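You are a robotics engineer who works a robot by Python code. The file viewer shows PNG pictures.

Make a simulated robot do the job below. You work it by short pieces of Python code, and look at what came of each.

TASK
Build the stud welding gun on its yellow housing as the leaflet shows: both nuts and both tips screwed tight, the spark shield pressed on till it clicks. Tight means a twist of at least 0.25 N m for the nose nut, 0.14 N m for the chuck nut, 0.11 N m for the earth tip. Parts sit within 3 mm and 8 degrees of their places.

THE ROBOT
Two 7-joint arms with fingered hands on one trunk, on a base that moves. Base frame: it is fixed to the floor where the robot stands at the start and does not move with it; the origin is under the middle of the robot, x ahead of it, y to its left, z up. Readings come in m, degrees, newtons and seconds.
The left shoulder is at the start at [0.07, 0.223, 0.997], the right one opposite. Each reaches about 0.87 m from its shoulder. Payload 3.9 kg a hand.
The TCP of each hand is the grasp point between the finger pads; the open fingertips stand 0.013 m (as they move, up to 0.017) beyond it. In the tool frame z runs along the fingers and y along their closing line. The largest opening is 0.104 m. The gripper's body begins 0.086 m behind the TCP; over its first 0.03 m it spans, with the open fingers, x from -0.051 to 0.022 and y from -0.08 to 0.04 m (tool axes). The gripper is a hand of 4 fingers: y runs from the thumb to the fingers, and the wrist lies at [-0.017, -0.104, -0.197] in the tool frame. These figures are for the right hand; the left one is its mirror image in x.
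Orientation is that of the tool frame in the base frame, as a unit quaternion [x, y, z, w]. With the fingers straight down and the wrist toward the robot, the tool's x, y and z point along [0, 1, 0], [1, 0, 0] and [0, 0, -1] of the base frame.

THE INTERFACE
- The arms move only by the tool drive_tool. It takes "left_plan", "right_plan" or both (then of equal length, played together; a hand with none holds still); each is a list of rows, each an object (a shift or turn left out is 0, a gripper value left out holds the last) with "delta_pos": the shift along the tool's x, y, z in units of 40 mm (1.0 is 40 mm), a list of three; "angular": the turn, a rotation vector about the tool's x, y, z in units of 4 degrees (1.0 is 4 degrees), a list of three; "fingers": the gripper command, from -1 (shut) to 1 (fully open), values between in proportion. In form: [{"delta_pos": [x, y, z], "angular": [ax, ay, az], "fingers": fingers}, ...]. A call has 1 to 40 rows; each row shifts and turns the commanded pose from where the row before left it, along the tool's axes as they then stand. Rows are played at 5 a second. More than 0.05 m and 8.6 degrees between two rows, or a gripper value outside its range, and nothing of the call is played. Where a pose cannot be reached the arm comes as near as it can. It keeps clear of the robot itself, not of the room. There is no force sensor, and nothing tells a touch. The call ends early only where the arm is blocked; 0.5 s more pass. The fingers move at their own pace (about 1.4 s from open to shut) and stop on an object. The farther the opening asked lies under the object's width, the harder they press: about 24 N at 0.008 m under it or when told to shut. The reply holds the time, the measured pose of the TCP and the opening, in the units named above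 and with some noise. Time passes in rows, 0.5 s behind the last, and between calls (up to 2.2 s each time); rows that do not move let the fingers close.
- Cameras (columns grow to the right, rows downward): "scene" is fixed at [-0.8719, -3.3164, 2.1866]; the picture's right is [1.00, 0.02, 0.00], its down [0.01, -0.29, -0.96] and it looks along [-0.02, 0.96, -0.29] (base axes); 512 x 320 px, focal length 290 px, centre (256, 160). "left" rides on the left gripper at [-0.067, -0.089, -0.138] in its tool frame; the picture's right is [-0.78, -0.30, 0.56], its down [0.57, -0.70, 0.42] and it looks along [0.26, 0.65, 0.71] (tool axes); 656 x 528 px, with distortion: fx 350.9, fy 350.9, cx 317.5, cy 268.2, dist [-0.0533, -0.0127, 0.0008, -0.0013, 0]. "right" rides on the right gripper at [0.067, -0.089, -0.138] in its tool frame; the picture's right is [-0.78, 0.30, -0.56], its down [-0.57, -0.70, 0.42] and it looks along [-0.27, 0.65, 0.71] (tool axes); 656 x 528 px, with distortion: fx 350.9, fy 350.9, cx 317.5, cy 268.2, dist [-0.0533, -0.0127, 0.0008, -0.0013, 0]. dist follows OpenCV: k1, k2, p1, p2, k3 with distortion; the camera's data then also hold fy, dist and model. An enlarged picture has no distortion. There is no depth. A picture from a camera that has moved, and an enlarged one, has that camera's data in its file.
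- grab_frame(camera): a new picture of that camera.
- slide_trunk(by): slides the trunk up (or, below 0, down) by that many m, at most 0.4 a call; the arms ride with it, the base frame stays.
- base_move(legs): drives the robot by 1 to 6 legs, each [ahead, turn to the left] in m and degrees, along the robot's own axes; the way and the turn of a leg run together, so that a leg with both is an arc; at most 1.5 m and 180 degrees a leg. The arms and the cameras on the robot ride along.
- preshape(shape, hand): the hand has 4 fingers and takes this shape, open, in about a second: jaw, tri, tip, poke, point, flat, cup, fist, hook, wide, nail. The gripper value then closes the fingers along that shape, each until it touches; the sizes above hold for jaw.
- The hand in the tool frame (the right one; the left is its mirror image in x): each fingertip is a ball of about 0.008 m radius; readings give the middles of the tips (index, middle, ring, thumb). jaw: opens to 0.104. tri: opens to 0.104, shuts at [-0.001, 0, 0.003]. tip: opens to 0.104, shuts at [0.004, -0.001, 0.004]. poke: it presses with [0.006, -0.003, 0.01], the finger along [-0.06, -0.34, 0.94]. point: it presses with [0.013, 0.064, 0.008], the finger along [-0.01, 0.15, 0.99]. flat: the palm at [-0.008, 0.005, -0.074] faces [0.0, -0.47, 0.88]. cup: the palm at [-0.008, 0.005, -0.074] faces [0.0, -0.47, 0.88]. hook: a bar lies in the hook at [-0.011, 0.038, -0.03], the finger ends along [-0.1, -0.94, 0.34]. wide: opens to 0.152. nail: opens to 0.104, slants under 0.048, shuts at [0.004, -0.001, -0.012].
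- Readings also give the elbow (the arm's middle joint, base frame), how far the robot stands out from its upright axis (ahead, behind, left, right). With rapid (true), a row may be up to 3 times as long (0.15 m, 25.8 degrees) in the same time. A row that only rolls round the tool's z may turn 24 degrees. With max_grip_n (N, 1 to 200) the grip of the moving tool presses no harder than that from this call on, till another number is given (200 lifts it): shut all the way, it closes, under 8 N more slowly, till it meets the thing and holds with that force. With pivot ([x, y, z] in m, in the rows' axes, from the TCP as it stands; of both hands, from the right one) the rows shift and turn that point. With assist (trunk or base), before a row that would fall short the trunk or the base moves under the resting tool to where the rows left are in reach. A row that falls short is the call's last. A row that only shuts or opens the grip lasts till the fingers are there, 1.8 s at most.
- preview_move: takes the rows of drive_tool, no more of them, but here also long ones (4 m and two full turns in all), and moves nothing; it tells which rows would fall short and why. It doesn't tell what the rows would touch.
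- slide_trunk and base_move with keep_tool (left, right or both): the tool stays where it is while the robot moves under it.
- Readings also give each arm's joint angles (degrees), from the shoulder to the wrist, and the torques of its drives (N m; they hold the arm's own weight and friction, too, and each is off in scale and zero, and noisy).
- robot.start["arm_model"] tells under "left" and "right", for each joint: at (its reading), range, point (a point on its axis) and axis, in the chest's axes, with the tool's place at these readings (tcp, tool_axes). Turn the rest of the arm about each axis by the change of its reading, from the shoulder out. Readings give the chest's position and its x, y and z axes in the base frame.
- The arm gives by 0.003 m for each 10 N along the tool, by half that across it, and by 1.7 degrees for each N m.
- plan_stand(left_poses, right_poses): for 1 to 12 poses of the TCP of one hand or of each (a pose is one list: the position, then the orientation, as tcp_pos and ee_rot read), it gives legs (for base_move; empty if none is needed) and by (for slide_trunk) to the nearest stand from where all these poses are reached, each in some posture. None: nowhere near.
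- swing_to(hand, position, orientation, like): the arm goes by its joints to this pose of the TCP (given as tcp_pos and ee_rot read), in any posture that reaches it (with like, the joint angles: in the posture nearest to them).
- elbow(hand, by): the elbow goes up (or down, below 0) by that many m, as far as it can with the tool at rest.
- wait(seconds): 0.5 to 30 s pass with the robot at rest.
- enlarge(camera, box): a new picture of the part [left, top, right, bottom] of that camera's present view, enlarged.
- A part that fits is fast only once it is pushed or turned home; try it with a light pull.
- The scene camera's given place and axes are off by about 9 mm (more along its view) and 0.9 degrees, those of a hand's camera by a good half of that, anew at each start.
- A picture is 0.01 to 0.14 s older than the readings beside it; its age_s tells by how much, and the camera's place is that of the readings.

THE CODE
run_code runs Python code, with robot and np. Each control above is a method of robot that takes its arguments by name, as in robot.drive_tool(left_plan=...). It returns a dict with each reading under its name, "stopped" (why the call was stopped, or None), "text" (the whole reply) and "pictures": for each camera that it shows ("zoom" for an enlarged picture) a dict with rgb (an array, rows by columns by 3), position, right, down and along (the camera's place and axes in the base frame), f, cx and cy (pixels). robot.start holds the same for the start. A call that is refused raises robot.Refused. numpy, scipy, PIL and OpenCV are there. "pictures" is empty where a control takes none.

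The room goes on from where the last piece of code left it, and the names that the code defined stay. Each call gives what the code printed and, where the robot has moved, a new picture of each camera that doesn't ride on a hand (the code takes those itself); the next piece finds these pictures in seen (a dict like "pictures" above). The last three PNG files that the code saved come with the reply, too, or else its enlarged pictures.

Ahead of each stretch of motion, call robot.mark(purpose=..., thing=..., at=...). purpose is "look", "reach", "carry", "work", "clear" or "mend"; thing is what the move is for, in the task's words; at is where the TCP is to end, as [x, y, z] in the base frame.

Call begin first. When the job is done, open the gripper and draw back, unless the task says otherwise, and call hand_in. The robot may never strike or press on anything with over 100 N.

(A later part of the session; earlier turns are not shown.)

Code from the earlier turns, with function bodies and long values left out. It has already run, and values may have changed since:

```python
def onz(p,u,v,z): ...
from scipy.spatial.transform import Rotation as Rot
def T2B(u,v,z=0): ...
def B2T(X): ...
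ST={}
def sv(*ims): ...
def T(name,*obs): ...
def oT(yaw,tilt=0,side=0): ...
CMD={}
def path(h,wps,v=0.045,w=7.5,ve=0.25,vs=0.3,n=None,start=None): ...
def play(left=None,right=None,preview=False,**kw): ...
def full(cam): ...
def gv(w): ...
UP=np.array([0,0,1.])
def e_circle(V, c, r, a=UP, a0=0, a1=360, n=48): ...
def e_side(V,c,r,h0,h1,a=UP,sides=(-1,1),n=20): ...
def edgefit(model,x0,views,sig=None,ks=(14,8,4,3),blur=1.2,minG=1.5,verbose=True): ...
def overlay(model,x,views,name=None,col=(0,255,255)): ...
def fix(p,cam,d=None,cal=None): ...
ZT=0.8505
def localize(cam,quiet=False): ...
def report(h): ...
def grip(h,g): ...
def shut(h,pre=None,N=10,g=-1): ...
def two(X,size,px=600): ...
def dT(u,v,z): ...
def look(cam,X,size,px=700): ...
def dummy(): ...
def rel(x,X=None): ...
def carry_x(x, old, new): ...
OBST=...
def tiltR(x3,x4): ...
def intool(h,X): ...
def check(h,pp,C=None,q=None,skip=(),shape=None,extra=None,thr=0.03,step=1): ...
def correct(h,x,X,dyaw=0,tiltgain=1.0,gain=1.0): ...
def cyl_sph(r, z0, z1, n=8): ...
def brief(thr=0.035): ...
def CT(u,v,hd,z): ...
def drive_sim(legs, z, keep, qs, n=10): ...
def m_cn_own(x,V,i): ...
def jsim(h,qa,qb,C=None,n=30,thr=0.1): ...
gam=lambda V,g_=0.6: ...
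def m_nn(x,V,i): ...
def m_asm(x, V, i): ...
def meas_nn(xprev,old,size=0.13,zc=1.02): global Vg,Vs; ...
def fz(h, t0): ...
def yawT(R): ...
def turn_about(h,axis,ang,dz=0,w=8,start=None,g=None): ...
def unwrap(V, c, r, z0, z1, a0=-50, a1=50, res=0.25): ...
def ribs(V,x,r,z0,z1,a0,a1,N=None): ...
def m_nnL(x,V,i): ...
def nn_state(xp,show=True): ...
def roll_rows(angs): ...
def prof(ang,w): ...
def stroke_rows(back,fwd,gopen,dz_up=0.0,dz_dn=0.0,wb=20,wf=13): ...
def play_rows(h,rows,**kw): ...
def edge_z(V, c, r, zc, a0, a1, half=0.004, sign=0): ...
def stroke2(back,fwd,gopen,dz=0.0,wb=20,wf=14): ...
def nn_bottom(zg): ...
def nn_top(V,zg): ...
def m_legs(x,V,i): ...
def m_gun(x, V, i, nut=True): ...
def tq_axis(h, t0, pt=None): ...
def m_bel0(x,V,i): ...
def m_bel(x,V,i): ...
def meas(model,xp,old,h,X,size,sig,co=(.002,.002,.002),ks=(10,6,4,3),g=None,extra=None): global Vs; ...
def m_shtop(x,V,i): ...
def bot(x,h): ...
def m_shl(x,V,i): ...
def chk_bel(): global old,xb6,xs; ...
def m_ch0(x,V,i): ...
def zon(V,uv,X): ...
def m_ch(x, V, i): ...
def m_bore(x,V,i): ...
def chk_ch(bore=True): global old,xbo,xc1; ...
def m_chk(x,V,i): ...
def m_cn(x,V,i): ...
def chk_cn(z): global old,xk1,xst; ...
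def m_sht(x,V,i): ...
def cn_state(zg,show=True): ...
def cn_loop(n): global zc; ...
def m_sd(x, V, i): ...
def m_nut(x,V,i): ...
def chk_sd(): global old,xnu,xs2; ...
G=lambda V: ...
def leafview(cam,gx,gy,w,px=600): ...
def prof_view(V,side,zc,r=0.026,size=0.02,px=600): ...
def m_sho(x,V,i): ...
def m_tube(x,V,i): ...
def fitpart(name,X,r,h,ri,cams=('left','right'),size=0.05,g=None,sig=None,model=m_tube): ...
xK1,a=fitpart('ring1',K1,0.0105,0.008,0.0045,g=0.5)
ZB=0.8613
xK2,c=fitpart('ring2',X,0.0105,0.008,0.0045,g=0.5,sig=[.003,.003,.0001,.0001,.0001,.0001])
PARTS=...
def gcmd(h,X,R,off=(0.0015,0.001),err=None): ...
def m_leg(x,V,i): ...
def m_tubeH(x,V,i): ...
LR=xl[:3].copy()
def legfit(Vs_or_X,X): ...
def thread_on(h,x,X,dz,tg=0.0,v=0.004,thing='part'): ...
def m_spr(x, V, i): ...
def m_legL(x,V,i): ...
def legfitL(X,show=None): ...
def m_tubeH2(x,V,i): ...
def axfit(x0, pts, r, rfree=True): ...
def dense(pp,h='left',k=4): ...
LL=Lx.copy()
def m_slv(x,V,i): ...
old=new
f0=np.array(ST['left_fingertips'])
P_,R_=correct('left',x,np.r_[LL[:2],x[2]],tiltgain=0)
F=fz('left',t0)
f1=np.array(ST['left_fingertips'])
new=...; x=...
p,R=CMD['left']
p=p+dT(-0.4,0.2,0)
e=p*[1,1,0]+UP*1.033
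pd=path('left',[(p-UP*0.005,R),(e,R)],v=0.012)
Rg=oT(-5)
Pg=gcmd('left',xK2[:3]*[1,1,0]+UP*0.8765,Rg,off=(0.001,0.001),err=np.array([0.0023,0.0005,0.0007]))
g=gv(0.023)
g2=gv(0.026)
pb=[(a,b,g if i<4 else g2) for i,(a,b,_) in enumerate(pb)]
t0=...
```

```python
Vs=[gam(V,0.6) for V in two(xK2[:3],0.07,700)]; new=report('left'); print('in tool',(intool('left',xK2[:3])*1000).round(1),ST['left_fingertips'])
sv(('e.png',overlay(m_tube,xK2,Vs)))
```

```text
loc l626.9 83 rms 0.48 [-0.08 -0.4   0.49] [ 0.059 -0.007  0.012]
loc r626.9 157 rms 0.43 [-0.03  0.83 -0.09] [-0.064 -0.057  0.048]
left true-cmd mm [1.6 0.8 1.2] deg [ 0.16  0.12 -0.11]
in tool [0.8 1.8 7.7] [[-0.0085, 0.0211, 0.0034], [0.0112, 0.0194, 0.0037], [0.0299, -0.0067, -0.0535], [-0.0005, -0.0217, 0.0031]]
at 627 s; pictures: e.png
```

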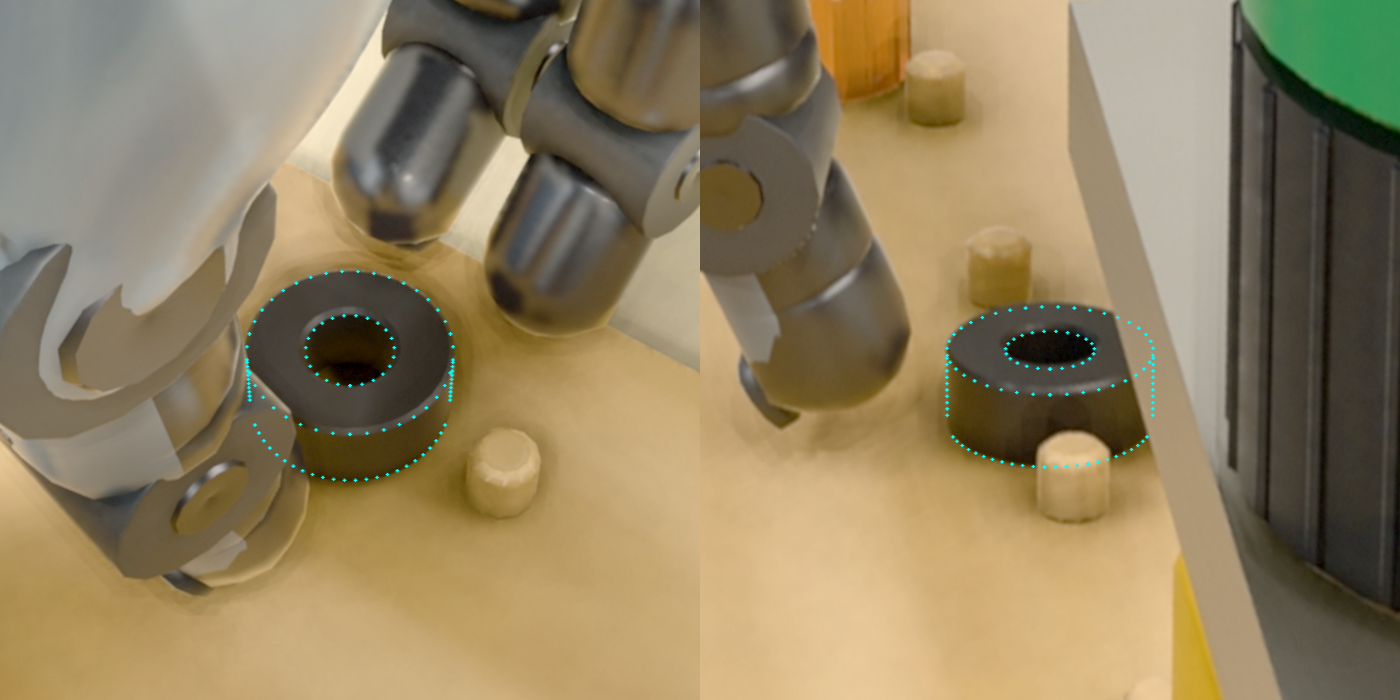

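```python
print(B2T(onz(Vs[0],480,262,ZB)))
p=CMD['left'][0].copy(); Pg=p-UP*0.0043
robot.mark(purpose='reach',thing='black ring',at=list(map(float,Pg)))
t0=np.array(ST['left_joint torques'])
r=shut('left',[(p-UP*0.001,Rg,gv(0.020)),(p-UP*0.003,Rg,gv(0.020)),(Pg,Rg,gv(0.020)),(Pg,Rg,gv(0.0199))],N=5); print(fz('left',t0)); dummy()
```

```text
[ 0.16338341 -0.17612025  0.8613    ]
left t 628.4 T [ 0.137  -0.1765  0.8727] err mm [ 0.1 -0.2  1.2] deg [ 0.09  0.07 -0.22] open 0.0186 q [19.6, 68.0, -81.8, 104.6, -17.6, -37.8, 103.5] elb [-0.13  0.06  1.3 ]
tips [[-7.7, 14.7, 3.1], [11.3, 15.9, 3.7], [29.7, -7.1, -60.1], [-0.4, -14.4, 2.7]]
[-1.8  1.   6.5]
at 628 s; pictures: scene, n.png
```

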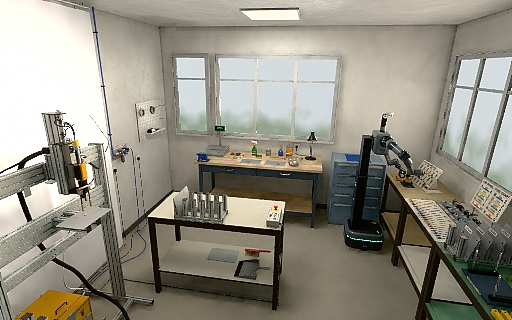

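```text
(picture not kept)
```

```python
Vs=[gam(V,0.6) for V in two(xK2[:3],0.06,700)]; new=report('left'); print('in tool',(intool('left',xK2[:3])*1000).round(1),ST['left_fingertips'])
sv(('f.png',overlay(m_tube,xK2,Vs)))
```

```text
loc l628.4 82 rms 0.45 [ 0.38  0.17 -0.33] [0.043 0.029 0.001]
loc r628.4 148 rms 0.41 [ 0.02  0.87 -0.06] [-0.069 -0.058  0.047]
left true-cmd mm [1.  0.1 1.9] deg [ 0.11 -0.03 -0.12]
in tool [1.7 2.1 4.1] [[-0.0077, 0.0147, 0.0031], [0.0113, 0.0159, 0.0037], [0.0297, -0.0071, -0.0601], [-0.0004, -0.0144, 0.0027]]
at 628 s; pictures: f.png
```

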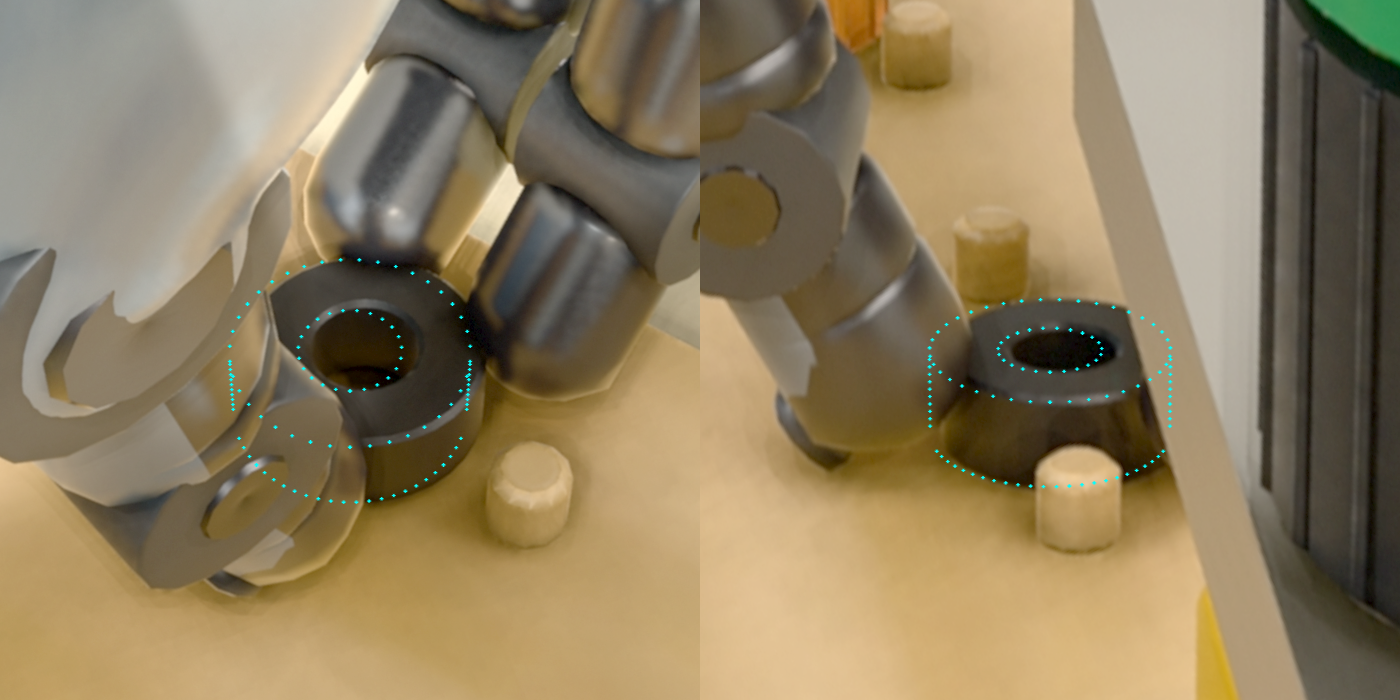

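```python
Rp=oT(-10); Pp=gcmd('left',LL+UP*(0.012+0.0045),Rp,off=(0.001,0.003),err=np.array([0.002,0.001,0]))
robot.mark(purpose='carry',thing='black ring',at=list(map(float,Pp)))
play(left=[(Pg+UP*z,Rg,-1) for z in (0.003,0.009,0.017)]); f=np.array(ST['left_fingertips']); print(f.tolist())
pb=path('left',[(Pg+UP*0.05,Rg),(T2B(0.145,-0.205,1.0),None),(T2B(0.155,-0.29,1.075),Rp),(Pp+UP*0.006,Rp),(Pp,Rp)],v=0.035)
check('left',dense(pb),skip=('ring2','board','table'),extra=cyl_sph(0.0105,0,0.0125),thr=None); print(len(pb),brief(0.02))
if (f[0,1]+f[1,1])/2-f[3,1]>0.0245 and check.ok and min(v[0] for v in check.res.values())>0.002:
    OBST.pop('ring2'); play(left=pb); print(ST['left_fingertips'])
dummy()
```

```text
left t 629.5 T [ 0.1369 -0.1767  0.8902] err mm [ 0.  -0.3  1.7] deg [ 0.18  0.14 -0.22] open 0.0143 q [21.1, 70.6, -82.8, 108.4, -15.8, -39.1, 102.9] elb [-0.12  0.06  1.31]
[[-0.0083, 0.0145, 0.0039], [0.0113, 0.0159, 0.0037], [0.0305, -0.0057, -0.0608], [-0.0007, -0.0151, 0.0026]]
11 ({'legL': (4, 'part'), 'shield': (17, 'hand0')}, True, 5)
left t 632.2 T [ 0.1421 -0.3356  1.0704] err mm [ 1.7 -0.   0.7] deg [-0.03 -0.16  0.2 ] open 0.014 q [42.4, 64.3, -82.4, 137.0, 10.7, -72.1, 88.9] elb [-0.04  0.03  1.33]
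[[-0.0083, 0.0145, 0.0039], [0.0113, 0.015, 0.0042], [0.0305, -0.0057, -0.0608], [-0.0007, -0.0151, 0.0026]]
at 632 s; pictures: scene, n.png
```

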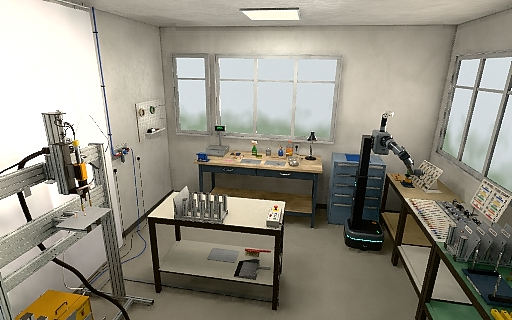

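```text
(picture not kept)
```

```python
localize('left'); localize('right'); new=report('left'); Vs=[gam(V,0.6) for V in two(new[0]-UP*0.012,0.06,750)]
sv(('g.png',np.hstack([V['rgb'] for V in Vs])))
```

```text
loc l632.2 126 rms 0.71 [0.08 0.7  0.47] [0.    0.015 0.047]
loc r632.2 160 rms 0.41 [ 0.    0.92 -0.1 ] [-0.063 -0.06   0.047]
left true-cmd mm [1.7 0.4 0.9] deg [-0.05 -0.14  0.19]
at 632 s; pictures: g.png
```

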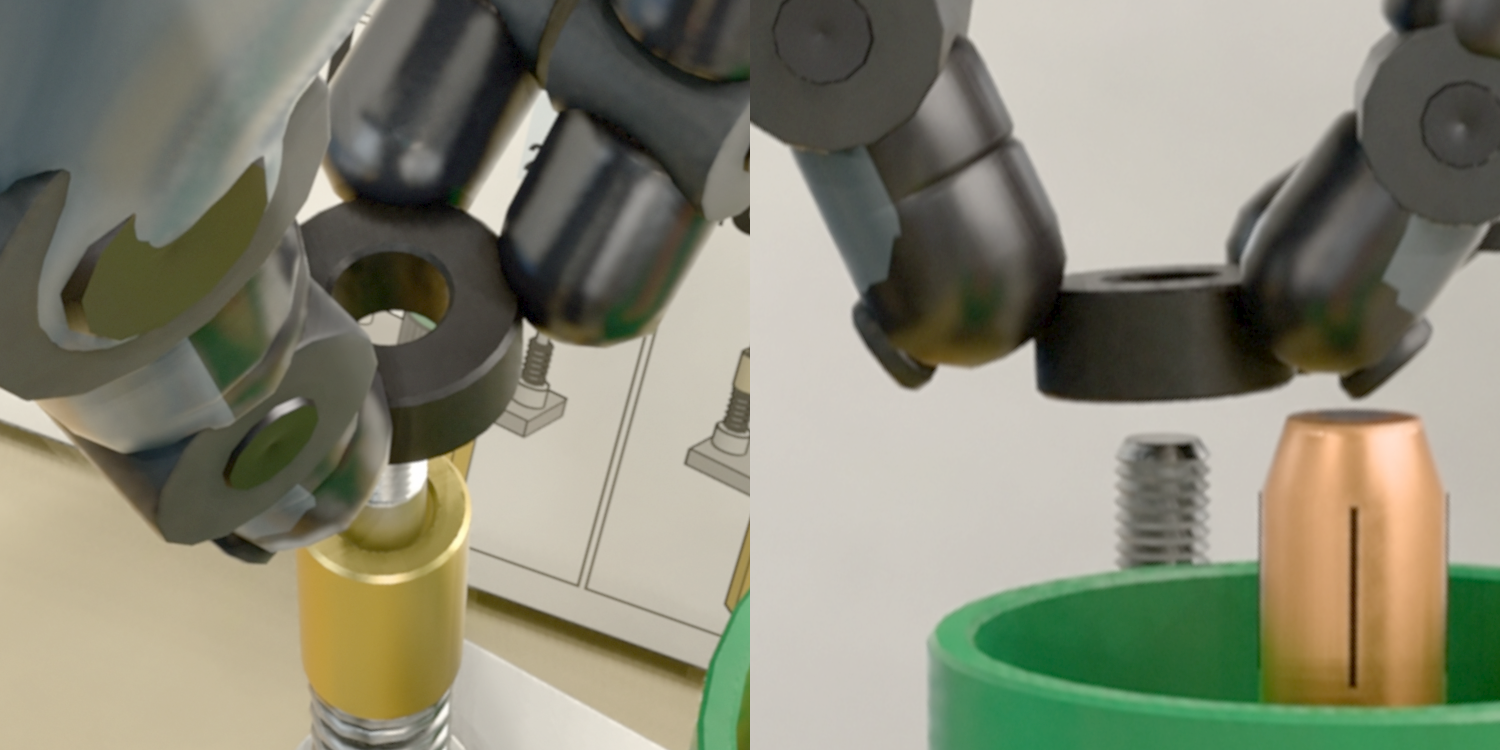

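```python
def m_ring(x,V,i):
    a=tiltR(x[3],x[4])[:,2]; c=x[:3]; r,h,ri=x[5:8]; t=c+a*h
    if V['cam']=='left': return [e_circle(V,t,ri+0.0001,a,-10,260,30),e_circle(V,t-a*0.0004,r,a,10,85,12),e_circle(V,t,r-0.0002,a,130,150,5),e_circle(V,t,r-0.0002,a,205,225,5),e_circle(V,c+a*0.0003,r,a,10,80,14)]
    return [e_circle(V,c,r-0.0002,a,-80,60,30)]+e_side(V,c,r,h*0.1,h*0.45,a,sides=(-1,),n=8)+[e_circle(V,t,r-0.0003,a,150,225,14)]
Xt=T('top',(Vs[0],391,299),(Vs[1],412,276))
x=np.r_[Xt-UP*0.008,-0.05,0,0.0105,0.008,0.0045]
x=edgefit(m_ring,x,Vs,sig=[.002,.002,.002,.08,.08,0,0,0],ks=(8,5,3)); rel(x,LL); print('in tool',(intool('left',x[:3])*1000).round(1))
sv(('h.png',overlay(lambda y,V,i:m_ring(y,V,i)+m_legL(np.r_[LL,0,0],V,i),x,Vs)))
```

```text
top [0.9684 0.0461 1.0662] T [ 0.145 -0.335  1.066] [0.0005 0.0005]
fit inliers 0.48 med px 0.49
part-target T mm [-0.6 -1.1  4.7] tilt [-2.5 -0.8]
in tool [ 0.5  2.7 12.7]
at 632 s; pictures: h.png
```

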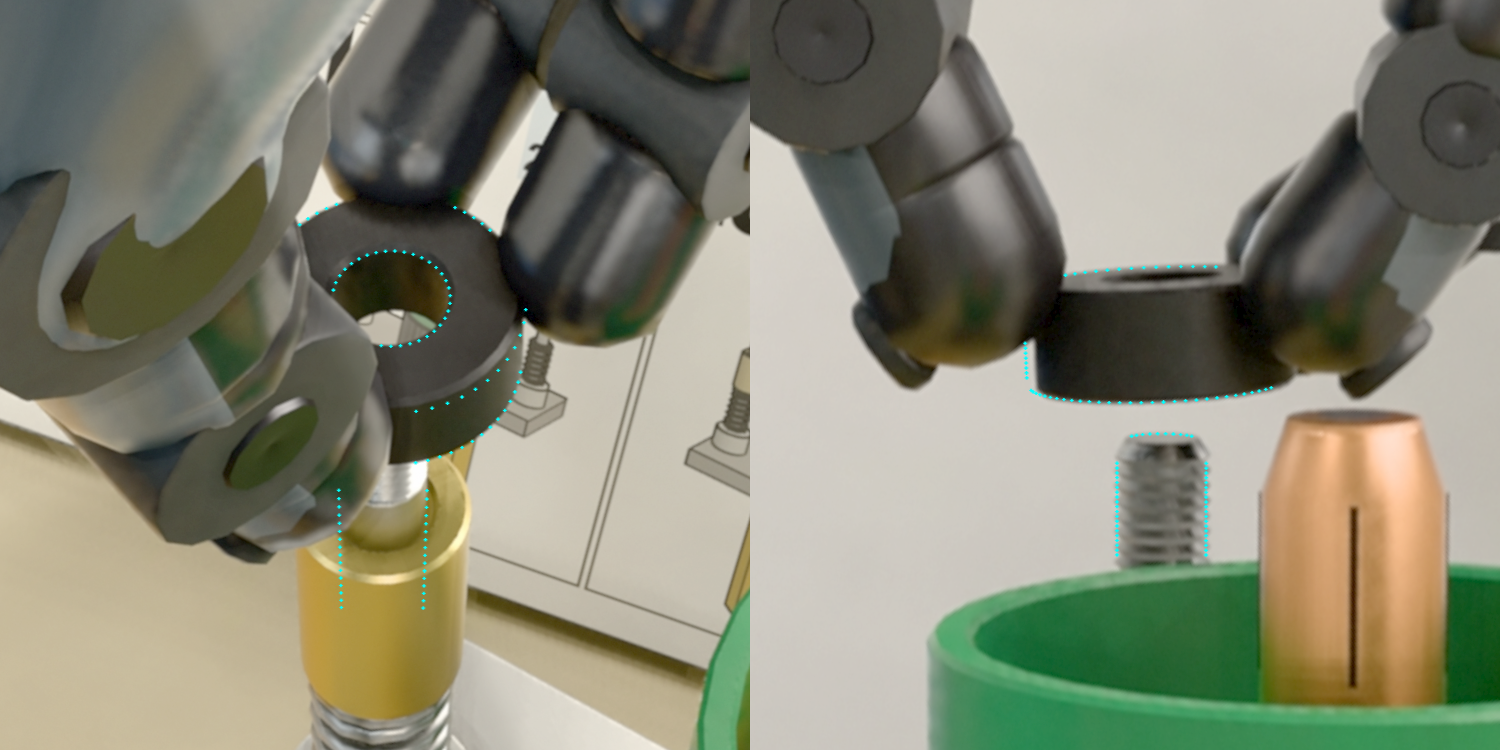

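```python
x0=x.copy(); x0[:3]+=dT(0.7,0.3,0); x0[3]=-0.055
x=edgefit(m_ring,x0,Vs,sig=[.002,.002,.002,.08,.08,0.0001,0,0],ks=(4,3,3)); rel(x,LL); print('in tool',(intool('left',x[:3])*1000).round(1),x[5])
sv(('a.png',overlay(lambda y,V,i:m_ring(y,V,i)+m_legL(np.r_[LL,0,0],V,i),x,Vs)))
```

```text
fit inliers 0.40 med px 0.44
part-target T mm [ 0.4 -0.8  4.8] tilt [-3.3 -0.7]
in tool [ 0.9  3.6 12.7] 0.010599795927598812
at 632 s; pictures: a.png
```

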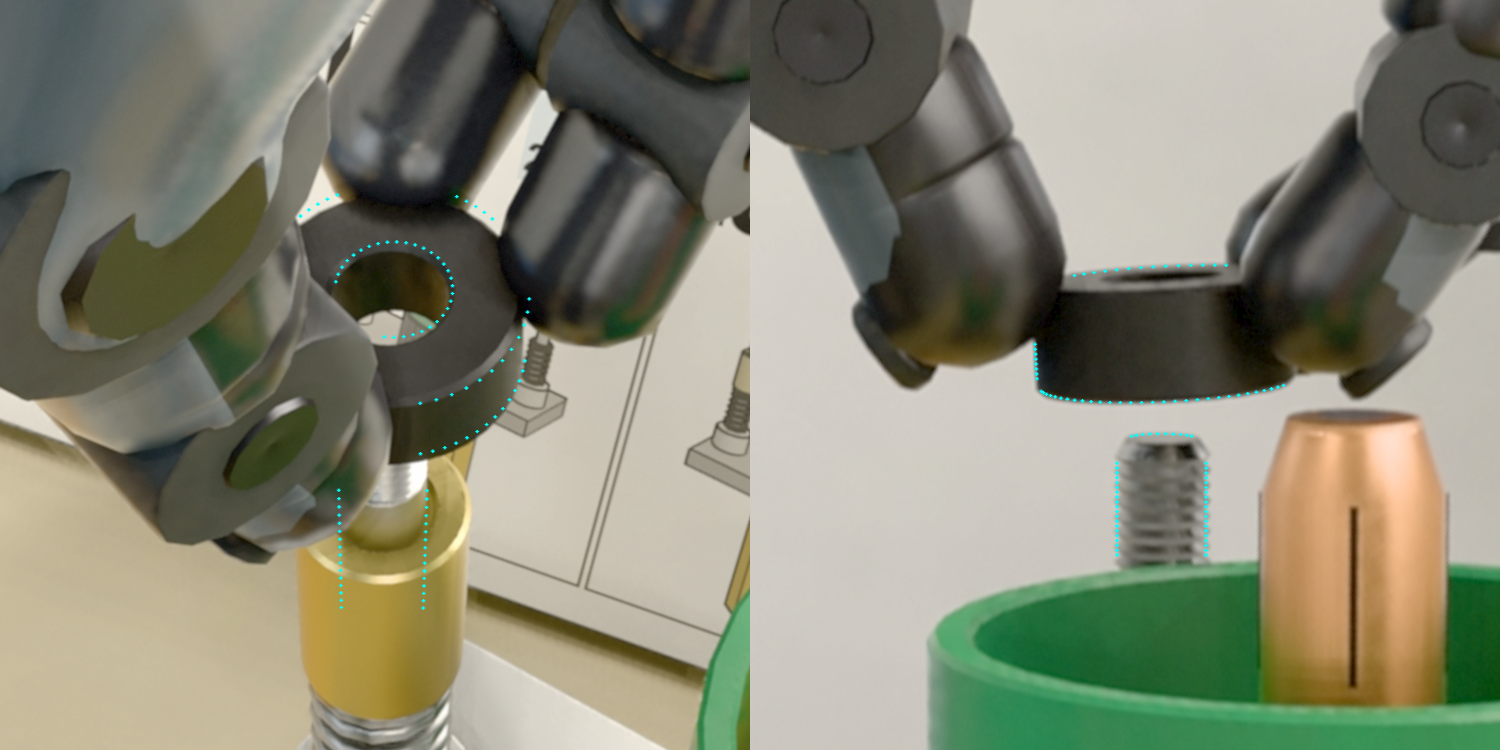

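```python
x[:3]+=dT(-0.15,0.25,0)
t0=np.array(ST['left_joint torques']); old=new; f0=np.array(ST['left_fingertips'])
P_,R_=correct('left',x,np.r_[LL[:2],x[2]],tiltgain=0); e=P_-UP*0.010
robot.mark(purpose='carry',thing='black ring',at=list(map(float,e)))
play(left=[(P_-UP*z,R_,-1) for z in (0.0012,0.0035,0.0055,0.008,0.010)])
F=fz('left',t0); f1=np.array(ST['left_fingertips']); print(F,(f1-f0).round(4).tolist()); dummy()
```

```text
left t 633.7 T [ 0.141  -0.3346  1.0611] err mm [0.9 0.5 1.4] deg [-0.12 -0.23  0.2 ] open 0.0124 q [41.3, 63.8, -83.0, 135.8, 9.0, -71.2, 89.1] elb [-0.04  0.03  1.33]
[0.6 0.8 3. ] [[-0.0004, -0.0003, 0.0006], [-0.0002, -0.0003, -0.0016], [0.0, 0.0, 0.0], [0.0005, 0.0034, -0.0005]]
at 634 s; pictures: scene, n.png
```

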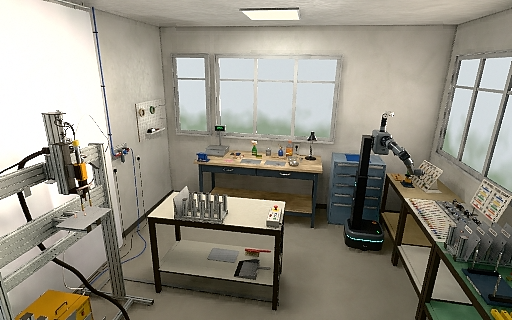

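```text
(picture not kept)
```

```python
Vs=[gam(V,0.6) for V in two(LL,0.06,700)]; new=report('left'); x=carry_x(x,old,new); rel(x,LL)
sv(('b.png',overlay(m_ring,x,Vs)))
```

```text
loc l633.7 127 rms 0.79 [-0.78  0.04 -0.26] [ 0.009 -0.095  0.031]
loc r633.7 151 rms 0.40 [ 0.01  0.84 -0.08] [-0.066 -0.059  0.048]
left true-cmd mm [1.3 0.8 1.2] deg [-0.1  -0.19  0.15]
part-target T mm [-0.5  0.3 -4.9] tilt [-3.3 -0.6]
at 634 s; pictures: b.png
```

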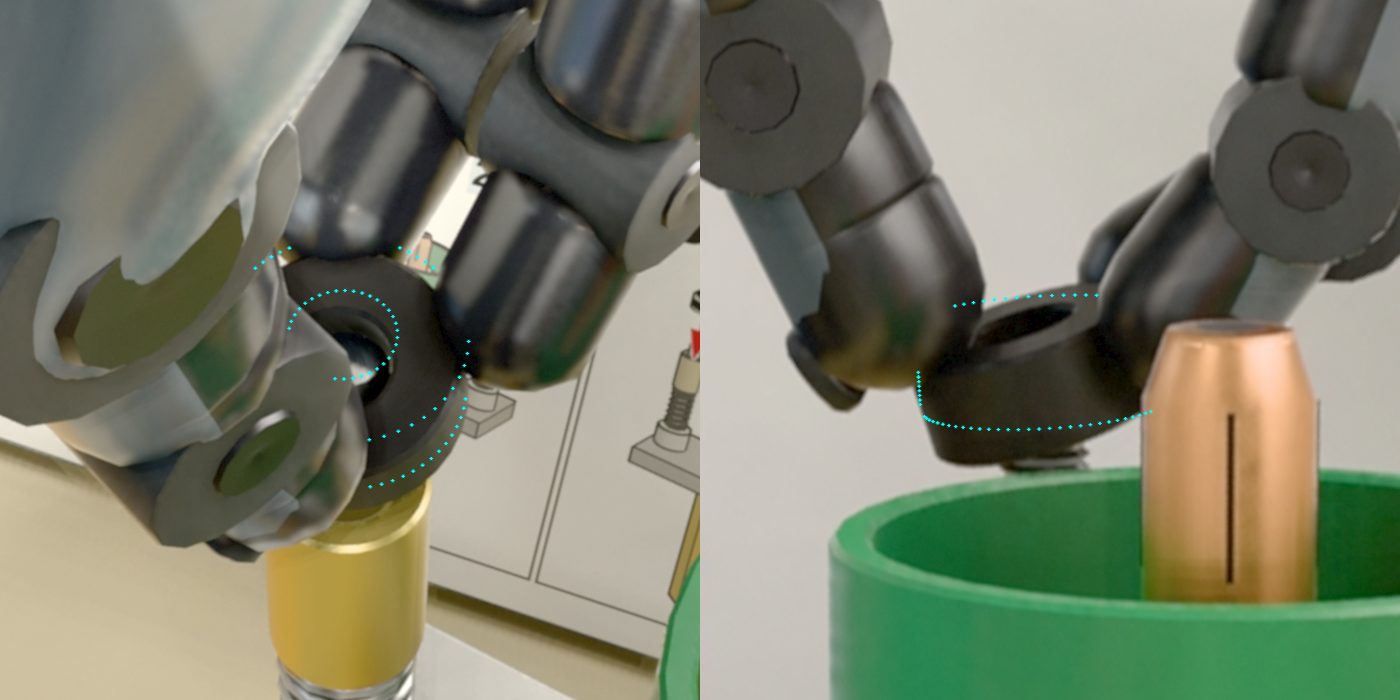

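```python
robot.mark(purpose='clear',thing='black ring',at=list(map(float,CMD['left'][0])))
play(left=grip('left',gv(0.023))); dummy()
```

```text
left t 634.9 T [ 0.1422 -0.335   1.0587] err mm [ 2.  -0.1 -1. ] deg [-0.09 -0.07  0.2 ] open 0.0226 q [41.3, 63.7, -83.1, 135.6, 9.0, -71.1, 89.1] elb [-0.05  0.03  1.32]
at 635 s; pictures: scene, n.png
```

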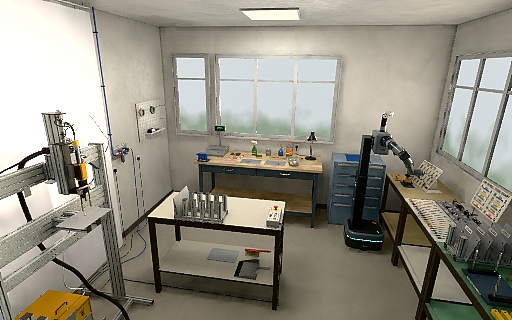

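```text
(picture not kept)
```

```python
Vs=[gam(V,0.6) for V in two(LL-UP*0.008,0.06,700)]; new=report('left')
xr=np.r_[LL[:2],1.033,0,0,0.0105,0.008,0.0045]
sv(('c.png',overlay(m_ring,xr,Vs)))
```

```text
loc l634.9 124 rms 0.79 [ 0.57  1.58 -0.58] [-0.053 -0.088  0.069]
loc r634.9 149 rms 0.42 [-0.04  0.86 -0.1 ] [-0.062 -0.06   0.048]
left true-cmd mm [ 1.1  0.8 -0.3] deg [-0.08 -0.12  0.16]
at 635 s; pictures: c.png
```

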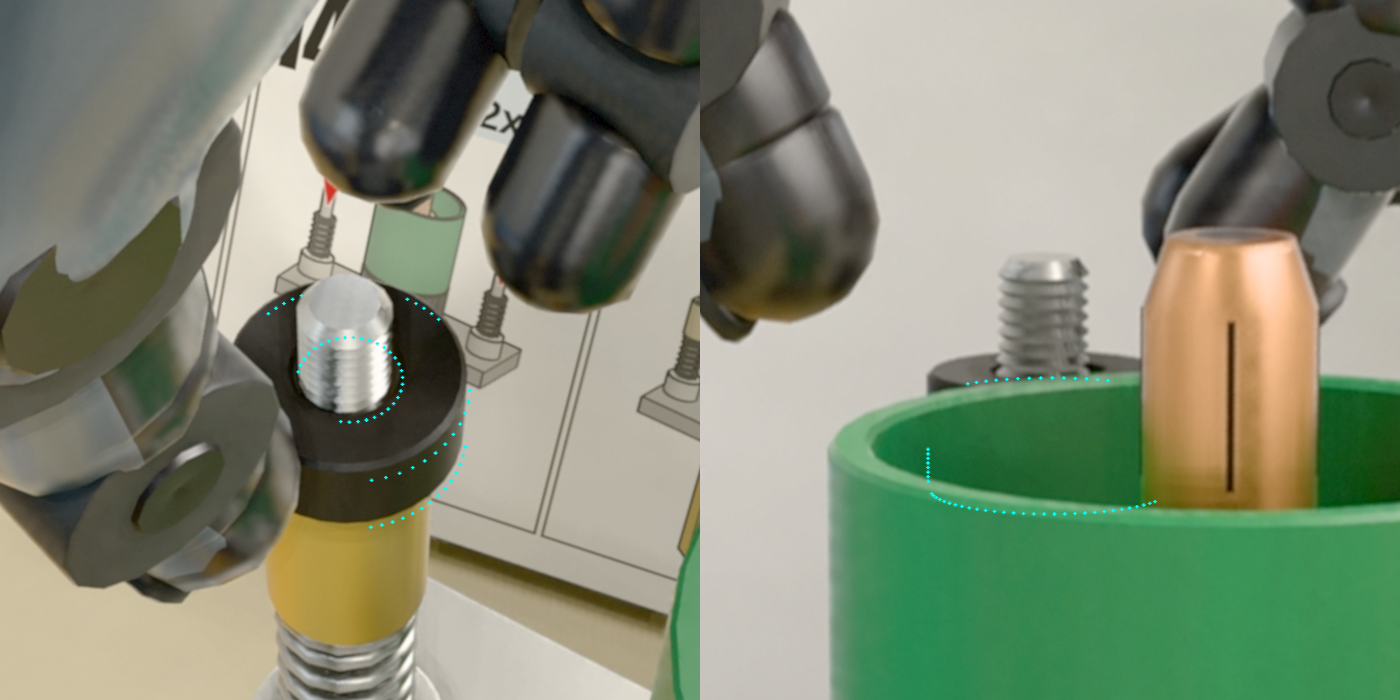

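```python
p,R=CMD['left']
Rg=oT(16); Pg=gcmd('left',xK1[:3]*[1,1,0]+UP*0.8765,Rg,off=(0.001,0.0015),err=np.array([0.0018,0.0007,0.0012]))
g=gv(0.023); g2=gv(0.025)
pb=path('left',[(p*[1,1,0]+UP*1.072,R),(p*[1,1,0]+UP*1.077+dT(2,15,0),R),(T2B(0.14,-0.26,1.05),None),(T2B(0.092,-0.17,0.97),Rg),(Pg+UP*0.05,Rg),(Pg+UP*0.02,Rg),(Pg,Rg)],v=0.036,ve=0.15)
pb=[(a,b,g if i<4 else g2) for i,(a,b,_) in enumerate(pb)]
OBST['stackL']=('c',0.1454,-0.334,0.0105,1.043)
check('left',dense([(p,R,g)]+pb),skip=('ring1','board'),thr=None); print(len(pb),brief(0.025)); print([B2T(a).round(3).tolist() for a,_,_ in pb])
if check.ok and min(v[0] for v in check.res.values())>0.002:
    robot.mark(purpose='reach',thing='second black ring',at=list(map(float,pb[-1][0])))
    play(left=pb)
dummy()
```

```text
12 ({'table': (11, 'hand0'), 'legL': (6, 'hand4'), 'shield': (13, 'hand0'), 'peg0': (21, 'hand11'), 'peg4': (8, 'hand11'), 'peg7': (25, 'hand1'), 'stackL': (6, 'hand4')}, True, 5)
[[0.14, -0.335, 1.07], [0.142, -0.316, 1.077], [0.142, -0.283, 1.064], [0.139, -0.253, 1.046], [0.128, -0.225, 1.028], [0.114, -0.2, 1.008], [0.099, -0.179, 0.984], [0.087, -0.163, 0.956], [0.08, -0.155, 0.923], [0.08, -0.155, 0.896], [0.08, -0.155, 0.881], [0.08, -0.155, 0.875]]
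left t 637.5 T [ 0.0814 -0.1522  0.8727] err mm [ 1.9  3.  -2.6] deg [ 0.    0.   -0.19] open 0.0245 q [14.7, 70.8, -84.5, 113.0, -19.0, -56.2, 120.6] elb [-0.15  0.07  1.3 ]
at 638 s; pictures: scene, n.png
```

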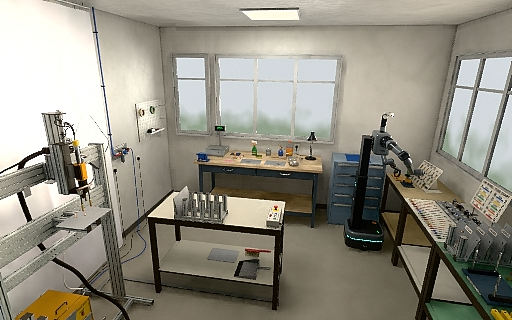

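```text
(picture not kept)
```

```python
Vs=[gam(V,0.6) for V in two(xK1[:3],0.07,700)]; new=report('left'); print('in tool',(intool('left',xK1[:3])*1000).round(1),ST['left_fingertips'])
sv(('d.png',overlay(m_tube,xK1,Vs)))
```

```text
loc l637.5 26 rms 0.41 [-0.56 -0.22  0.64] [-0.011 -0.038  0.006]
loc r637.5 148 rms 0.39 [-0.04  0.81 -0.15] [-0.054 -0.062  0.055]
left true-cmd mm [ 1.8  3.2 -0.3] deg [-0.01 -0.02 -0.22]
in tool [-1.5  1.1  5.8] [[-0.0096, 0.0201, 0.0044], [0.0112, 0.0203, 0.0037], [0.0303, -0.0064, -0.0541], [-0.0001, -0.0208, 0.0034]]
at 638 s; pictures: d.png
```

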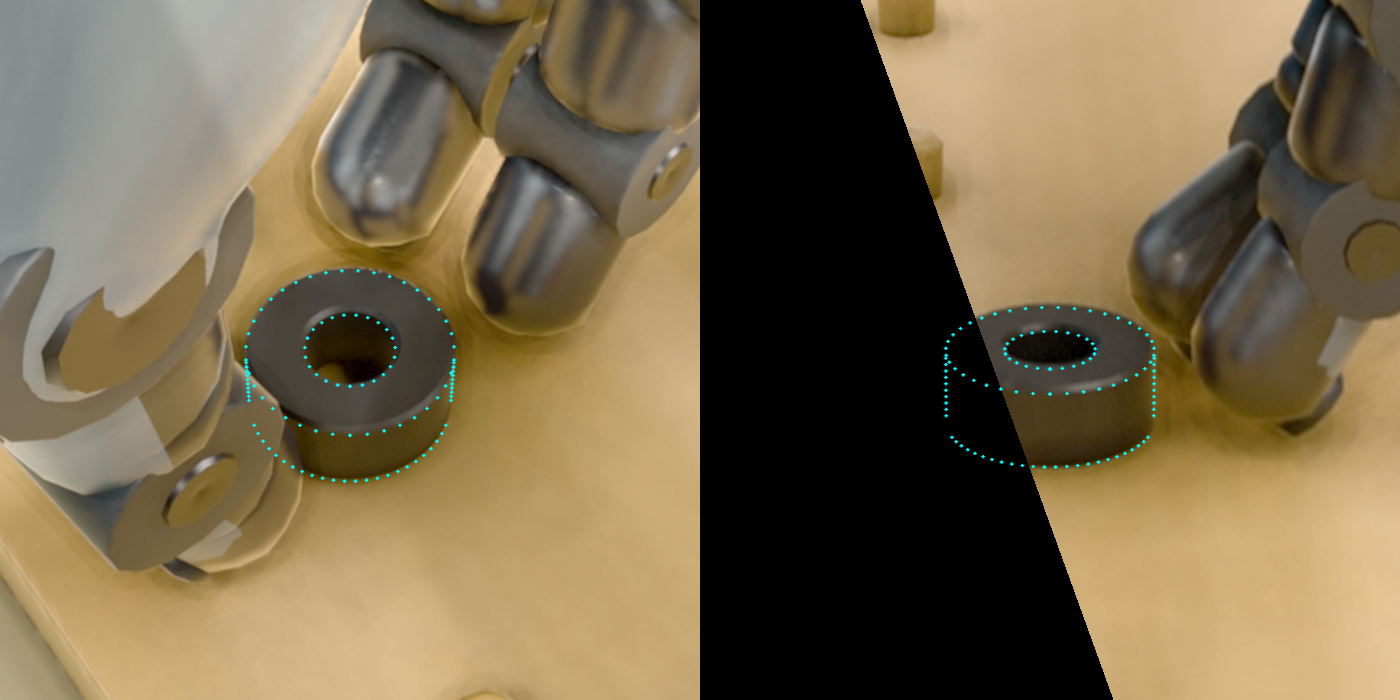

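```python
p=CMD['left'][0].copy(); Rg2=Rg@Rot.from_rotvec([np.radians(-1.5),0,0]).as_matrix(); d=Rg@np.array([-0.0016,0,0]); Pg=p+d-UP*0.0028
robot.mark(purpose='reach',thing='second black ring',at=list(map(float,Pg)))
t0=np.array(ST['left_joint torques'])
r=shut('left',[(p+d-UP*0.0008,Rg2,gv(0.020)),(p+d-UP*0.002,Rg2,gv(0.020)),(Pg,Rg2,gv(0.020))],N=5); print(fz('left',t0))
Rp=oT(-31)@Rot.from_rotvec([np.radians(-1.5),0,0]).as_matrix(); Pp=gcmd('left',LR+UP*(0.012+0.0045),Rp,off=(0.001,0.003),err=np.array([0.002,0.001,0.0003]))
robot.mark(purpose='carry',thing='second black ring',at=list(map(float,Pp)))
play(left=[(Pg+UP*z,Rg2,-1) for z in (0.003,0.009,0.017)]); f=np.array(ST['left_fingertips']); print(f.tolist())
pb=path('left',[(Pg+UP*0.05,Rg2),(T2B(0.13,-0.20,1.0),None),(T2B(0.18,-0.27,1.07),None),(T2B(0.195,-0.34,1.085),Rp),(T2B(0.185,-0.42,1.087),Rp),(Pp+UP*0.007,Rp),(Pp,Rp)],v=0.036)
check('left',dense(pb),skip=('ring1','board','table'),extra=cyl_sph(0.0105,0,0.0125),thr=None); print(len(pb),brief(0.02))
if (f[0,1]+f[1,1])/2-f[3,1]>0.027 and check.ok and min(v[0] for v in check.res.values())>0.002:
    OBST.pop('ring1'); play(left=pb); print(ST['left_fingertips'])
dummy()
```

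```text
left t 639.2 T [ 0.0816 -0.1553  0.8733] err mm [1.4 1.5 0.8] deg [-0.1   0.19 -0.11] open 0.0192 q [14.0, 69.9, -84.4, 112.4, -21.2, -57.0, 121.7] elb [-0.15  0.06  1.29]
tips [[-8.4, 13.7, 3.0], [10.9, 16.5, 3.0], [30.0, -7.7, -60.3], [0.0, -15.6, 2.7]]
[-1.6  0.4  4.6]
left t 640.3 T [ 0.0813 -0.1558  0.887 ] err mm [ 1.   1.1 -2.5] deg [-0.17 -0.05 -0.19] open 0.0193 q [13.9, 71.8, -83.8, 115.7, -20.5, -58.2, 120.7] elb [-0.15  0.07  1.3 ]
[[-0.0084, 0.0137, 0.003], [0.0109, 0.0165, 0.003], [0.0301, -0.005, -0.0629], [0.0, -0.0156, 0.0027]]
20 ({'legR': (4, 'part'), 'chuck': (19, 'hand11')}, True, 9)
left t 644.8 T [ 0.1355 -0.4595  1.0666] err mm [ 1.7 -1.3 -2.7] deg [-0.1  -0.1  -0.05] open 0.0082 q [49.8, 45.9, -84.7, 128.1, 14.2, -68.7, 75.2] elb [ 0.01 -0.04  1.29]
[[-0.0085, 0.0104, 0.0028], [0.0111, 0.0113, 0.0041], [0.0305, -0.0068, -0.0574], [-0.001, -0.0106, 0.0011]]
at 645 s; pictures: scene, n.png
```

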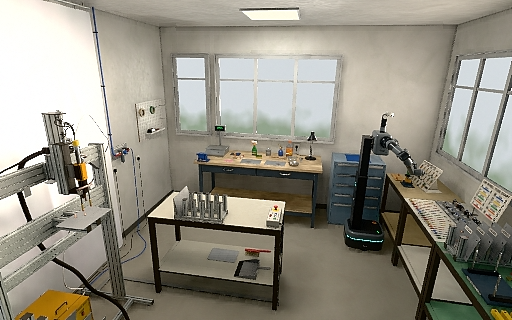

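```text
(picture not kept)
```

```python
localize('left'); localize('right'); new=report('left'); Vs=[gam(V,0.6) for V in two(new[0]-UP*0.012,0.06,750)]
sv(('e.png',overlay(m_leg,np.r_[LR,0,0],Vs)))
```

```text
loc l644.8 70 rms 0.64 [-0.74  0.48  0.91] [0.102 0.    0.146]
loc r644.8 147 rms 0.41 [ 0.01  0.89 -0.16] [-0.063 -0.061  0.047]
left true-cmd mm [ 2.  -0.6 -1.3] deg [-0.03 -0.13  0.1 ]
at 645 s; pictures: e.png
```

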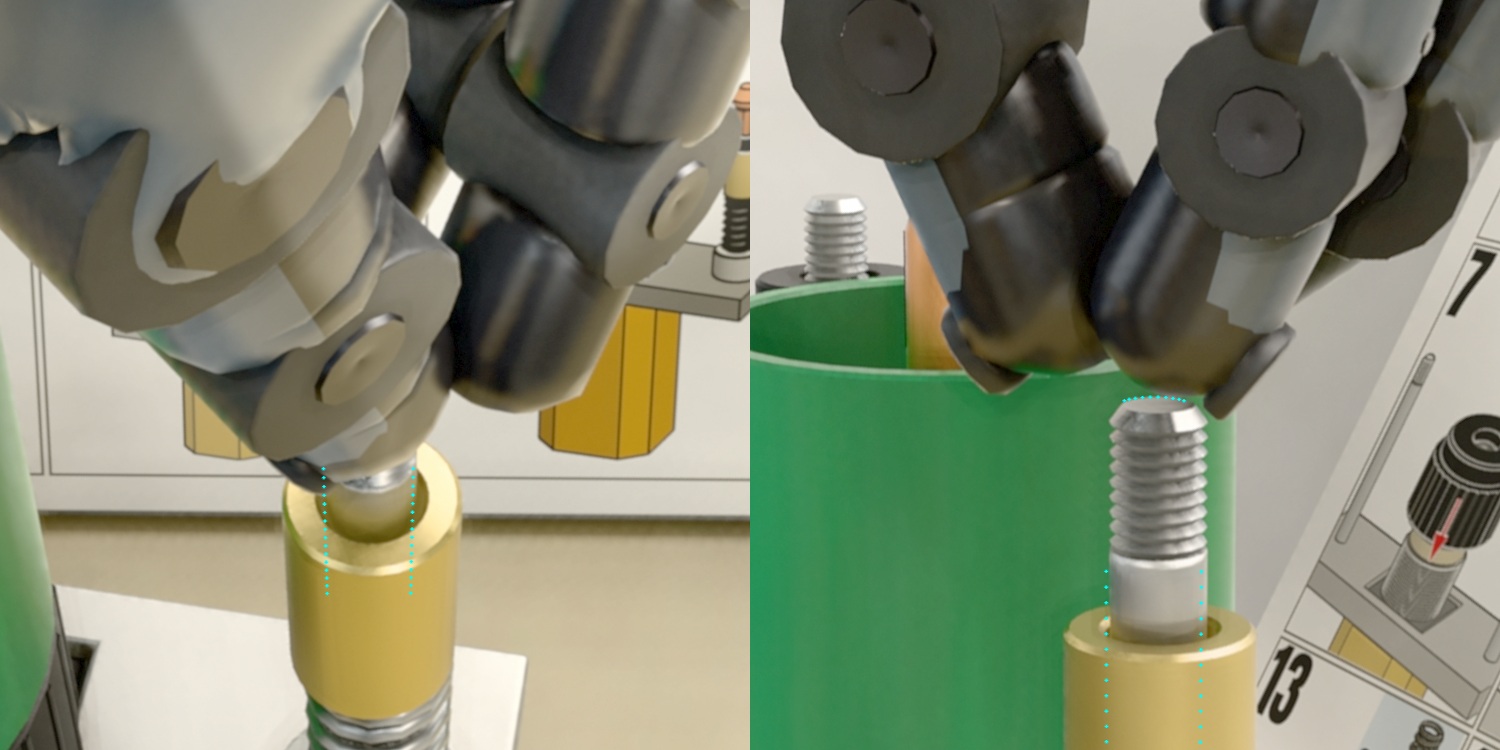

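```python
Va=look('right',T2B(0.11,-0.17,0.865),0.2,900); Vb=look('left',T2B(0.12,-0.2,0.865),0.3,900)
sv(('f.png',np.hstack([Va['rgb'],Vb['rgb']])),('g.png',np.hstack([full('left')['rgb'],full('right')['rgb']])))
```

```text
at 645 s; pictures: f.png, g.png
```

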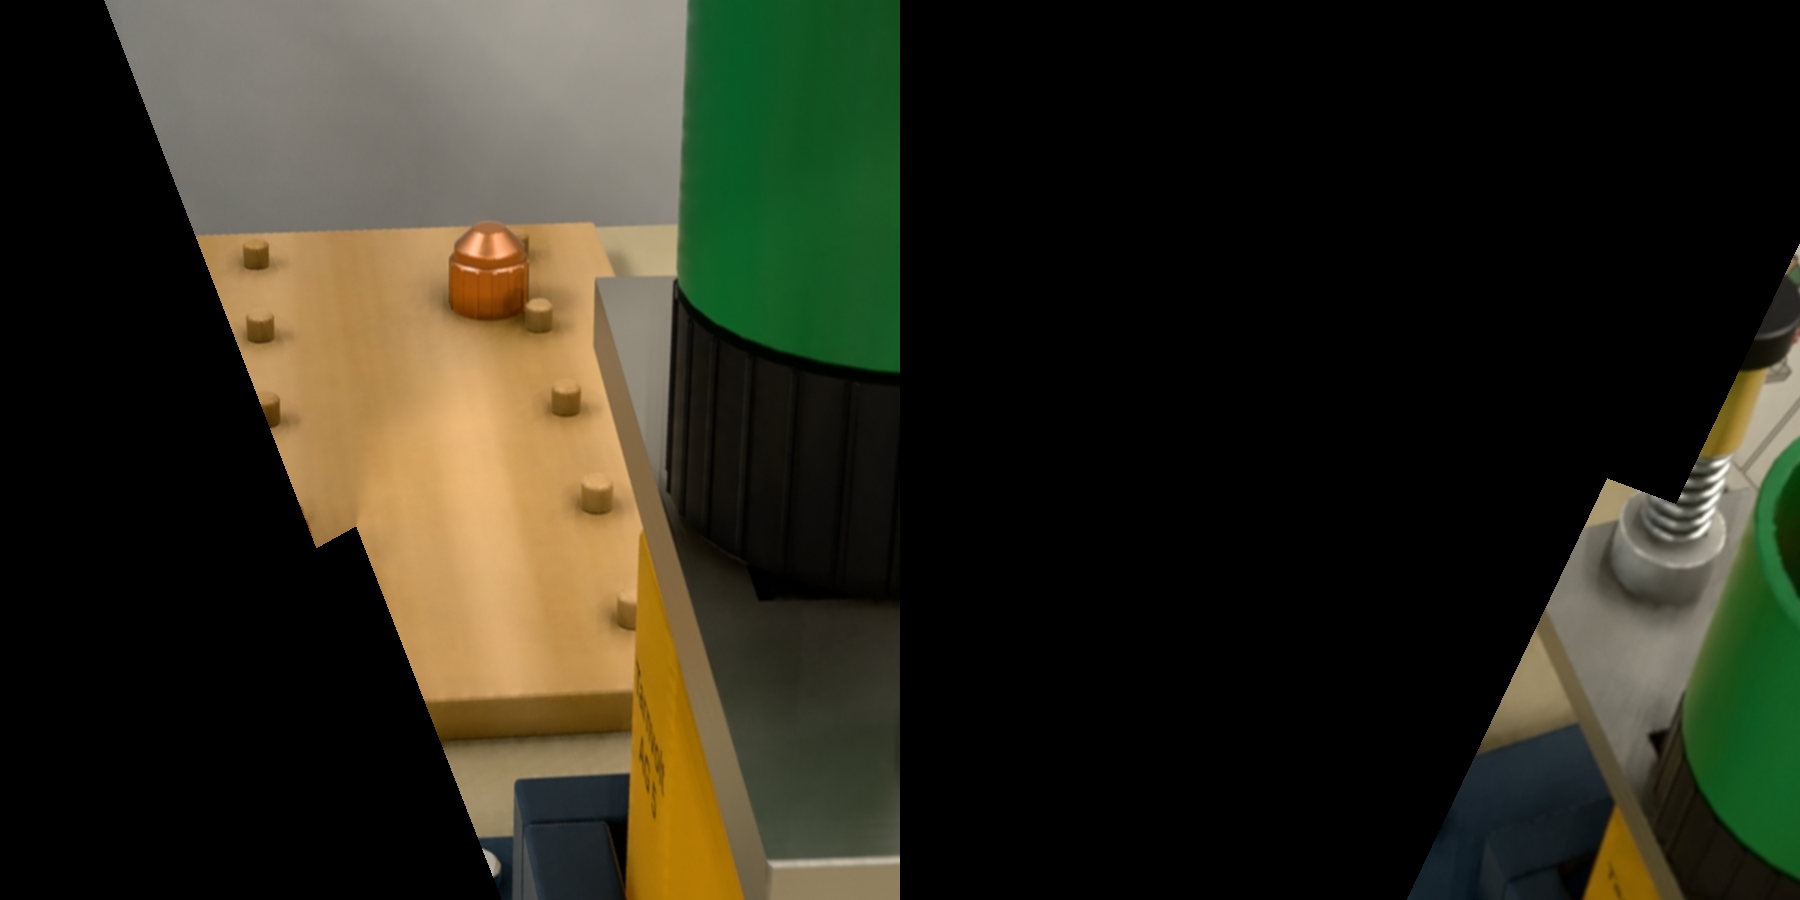

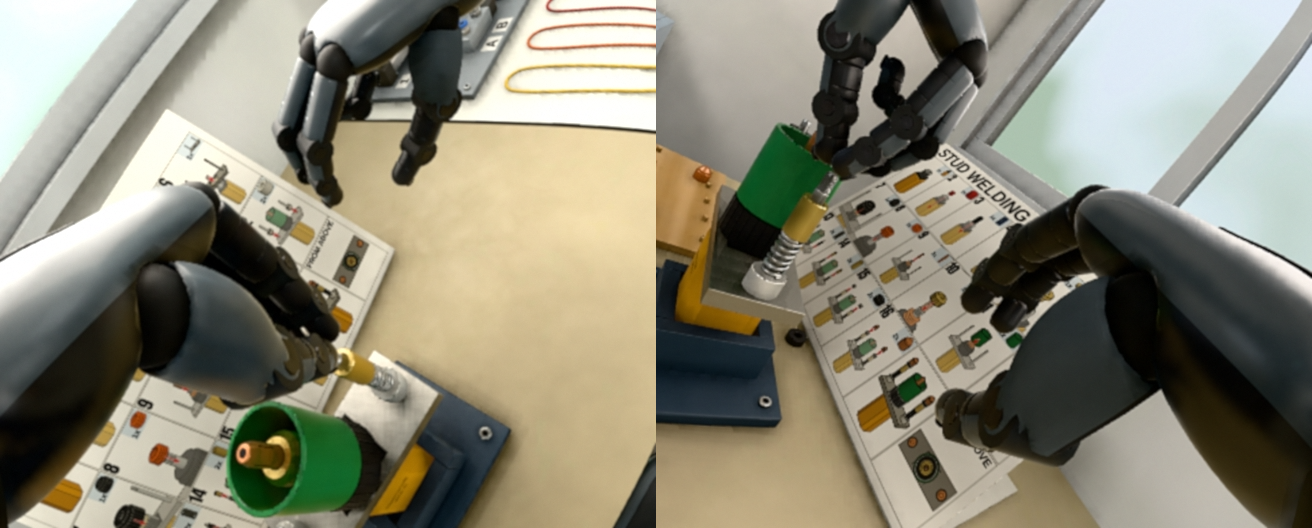

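```python
Pr=fix(full('right'),'right'); X=onz(Pr,139,337,ZT+0.005); print(B2T(X))
Va=look('right',X,0.06,700); Vb=look('right',X,0.2,900); Vc=look('left',X,0.2,900)
sv(('h.png',gam(Va,0.6)['rgb']),('a.png',np.hstack([Vb['rgb'],Vc['rgb']])))
```

```text
[ 0.23303411 -0.36681347  0.8555    ]
at 645 s; pictures: h.png, a.png
```

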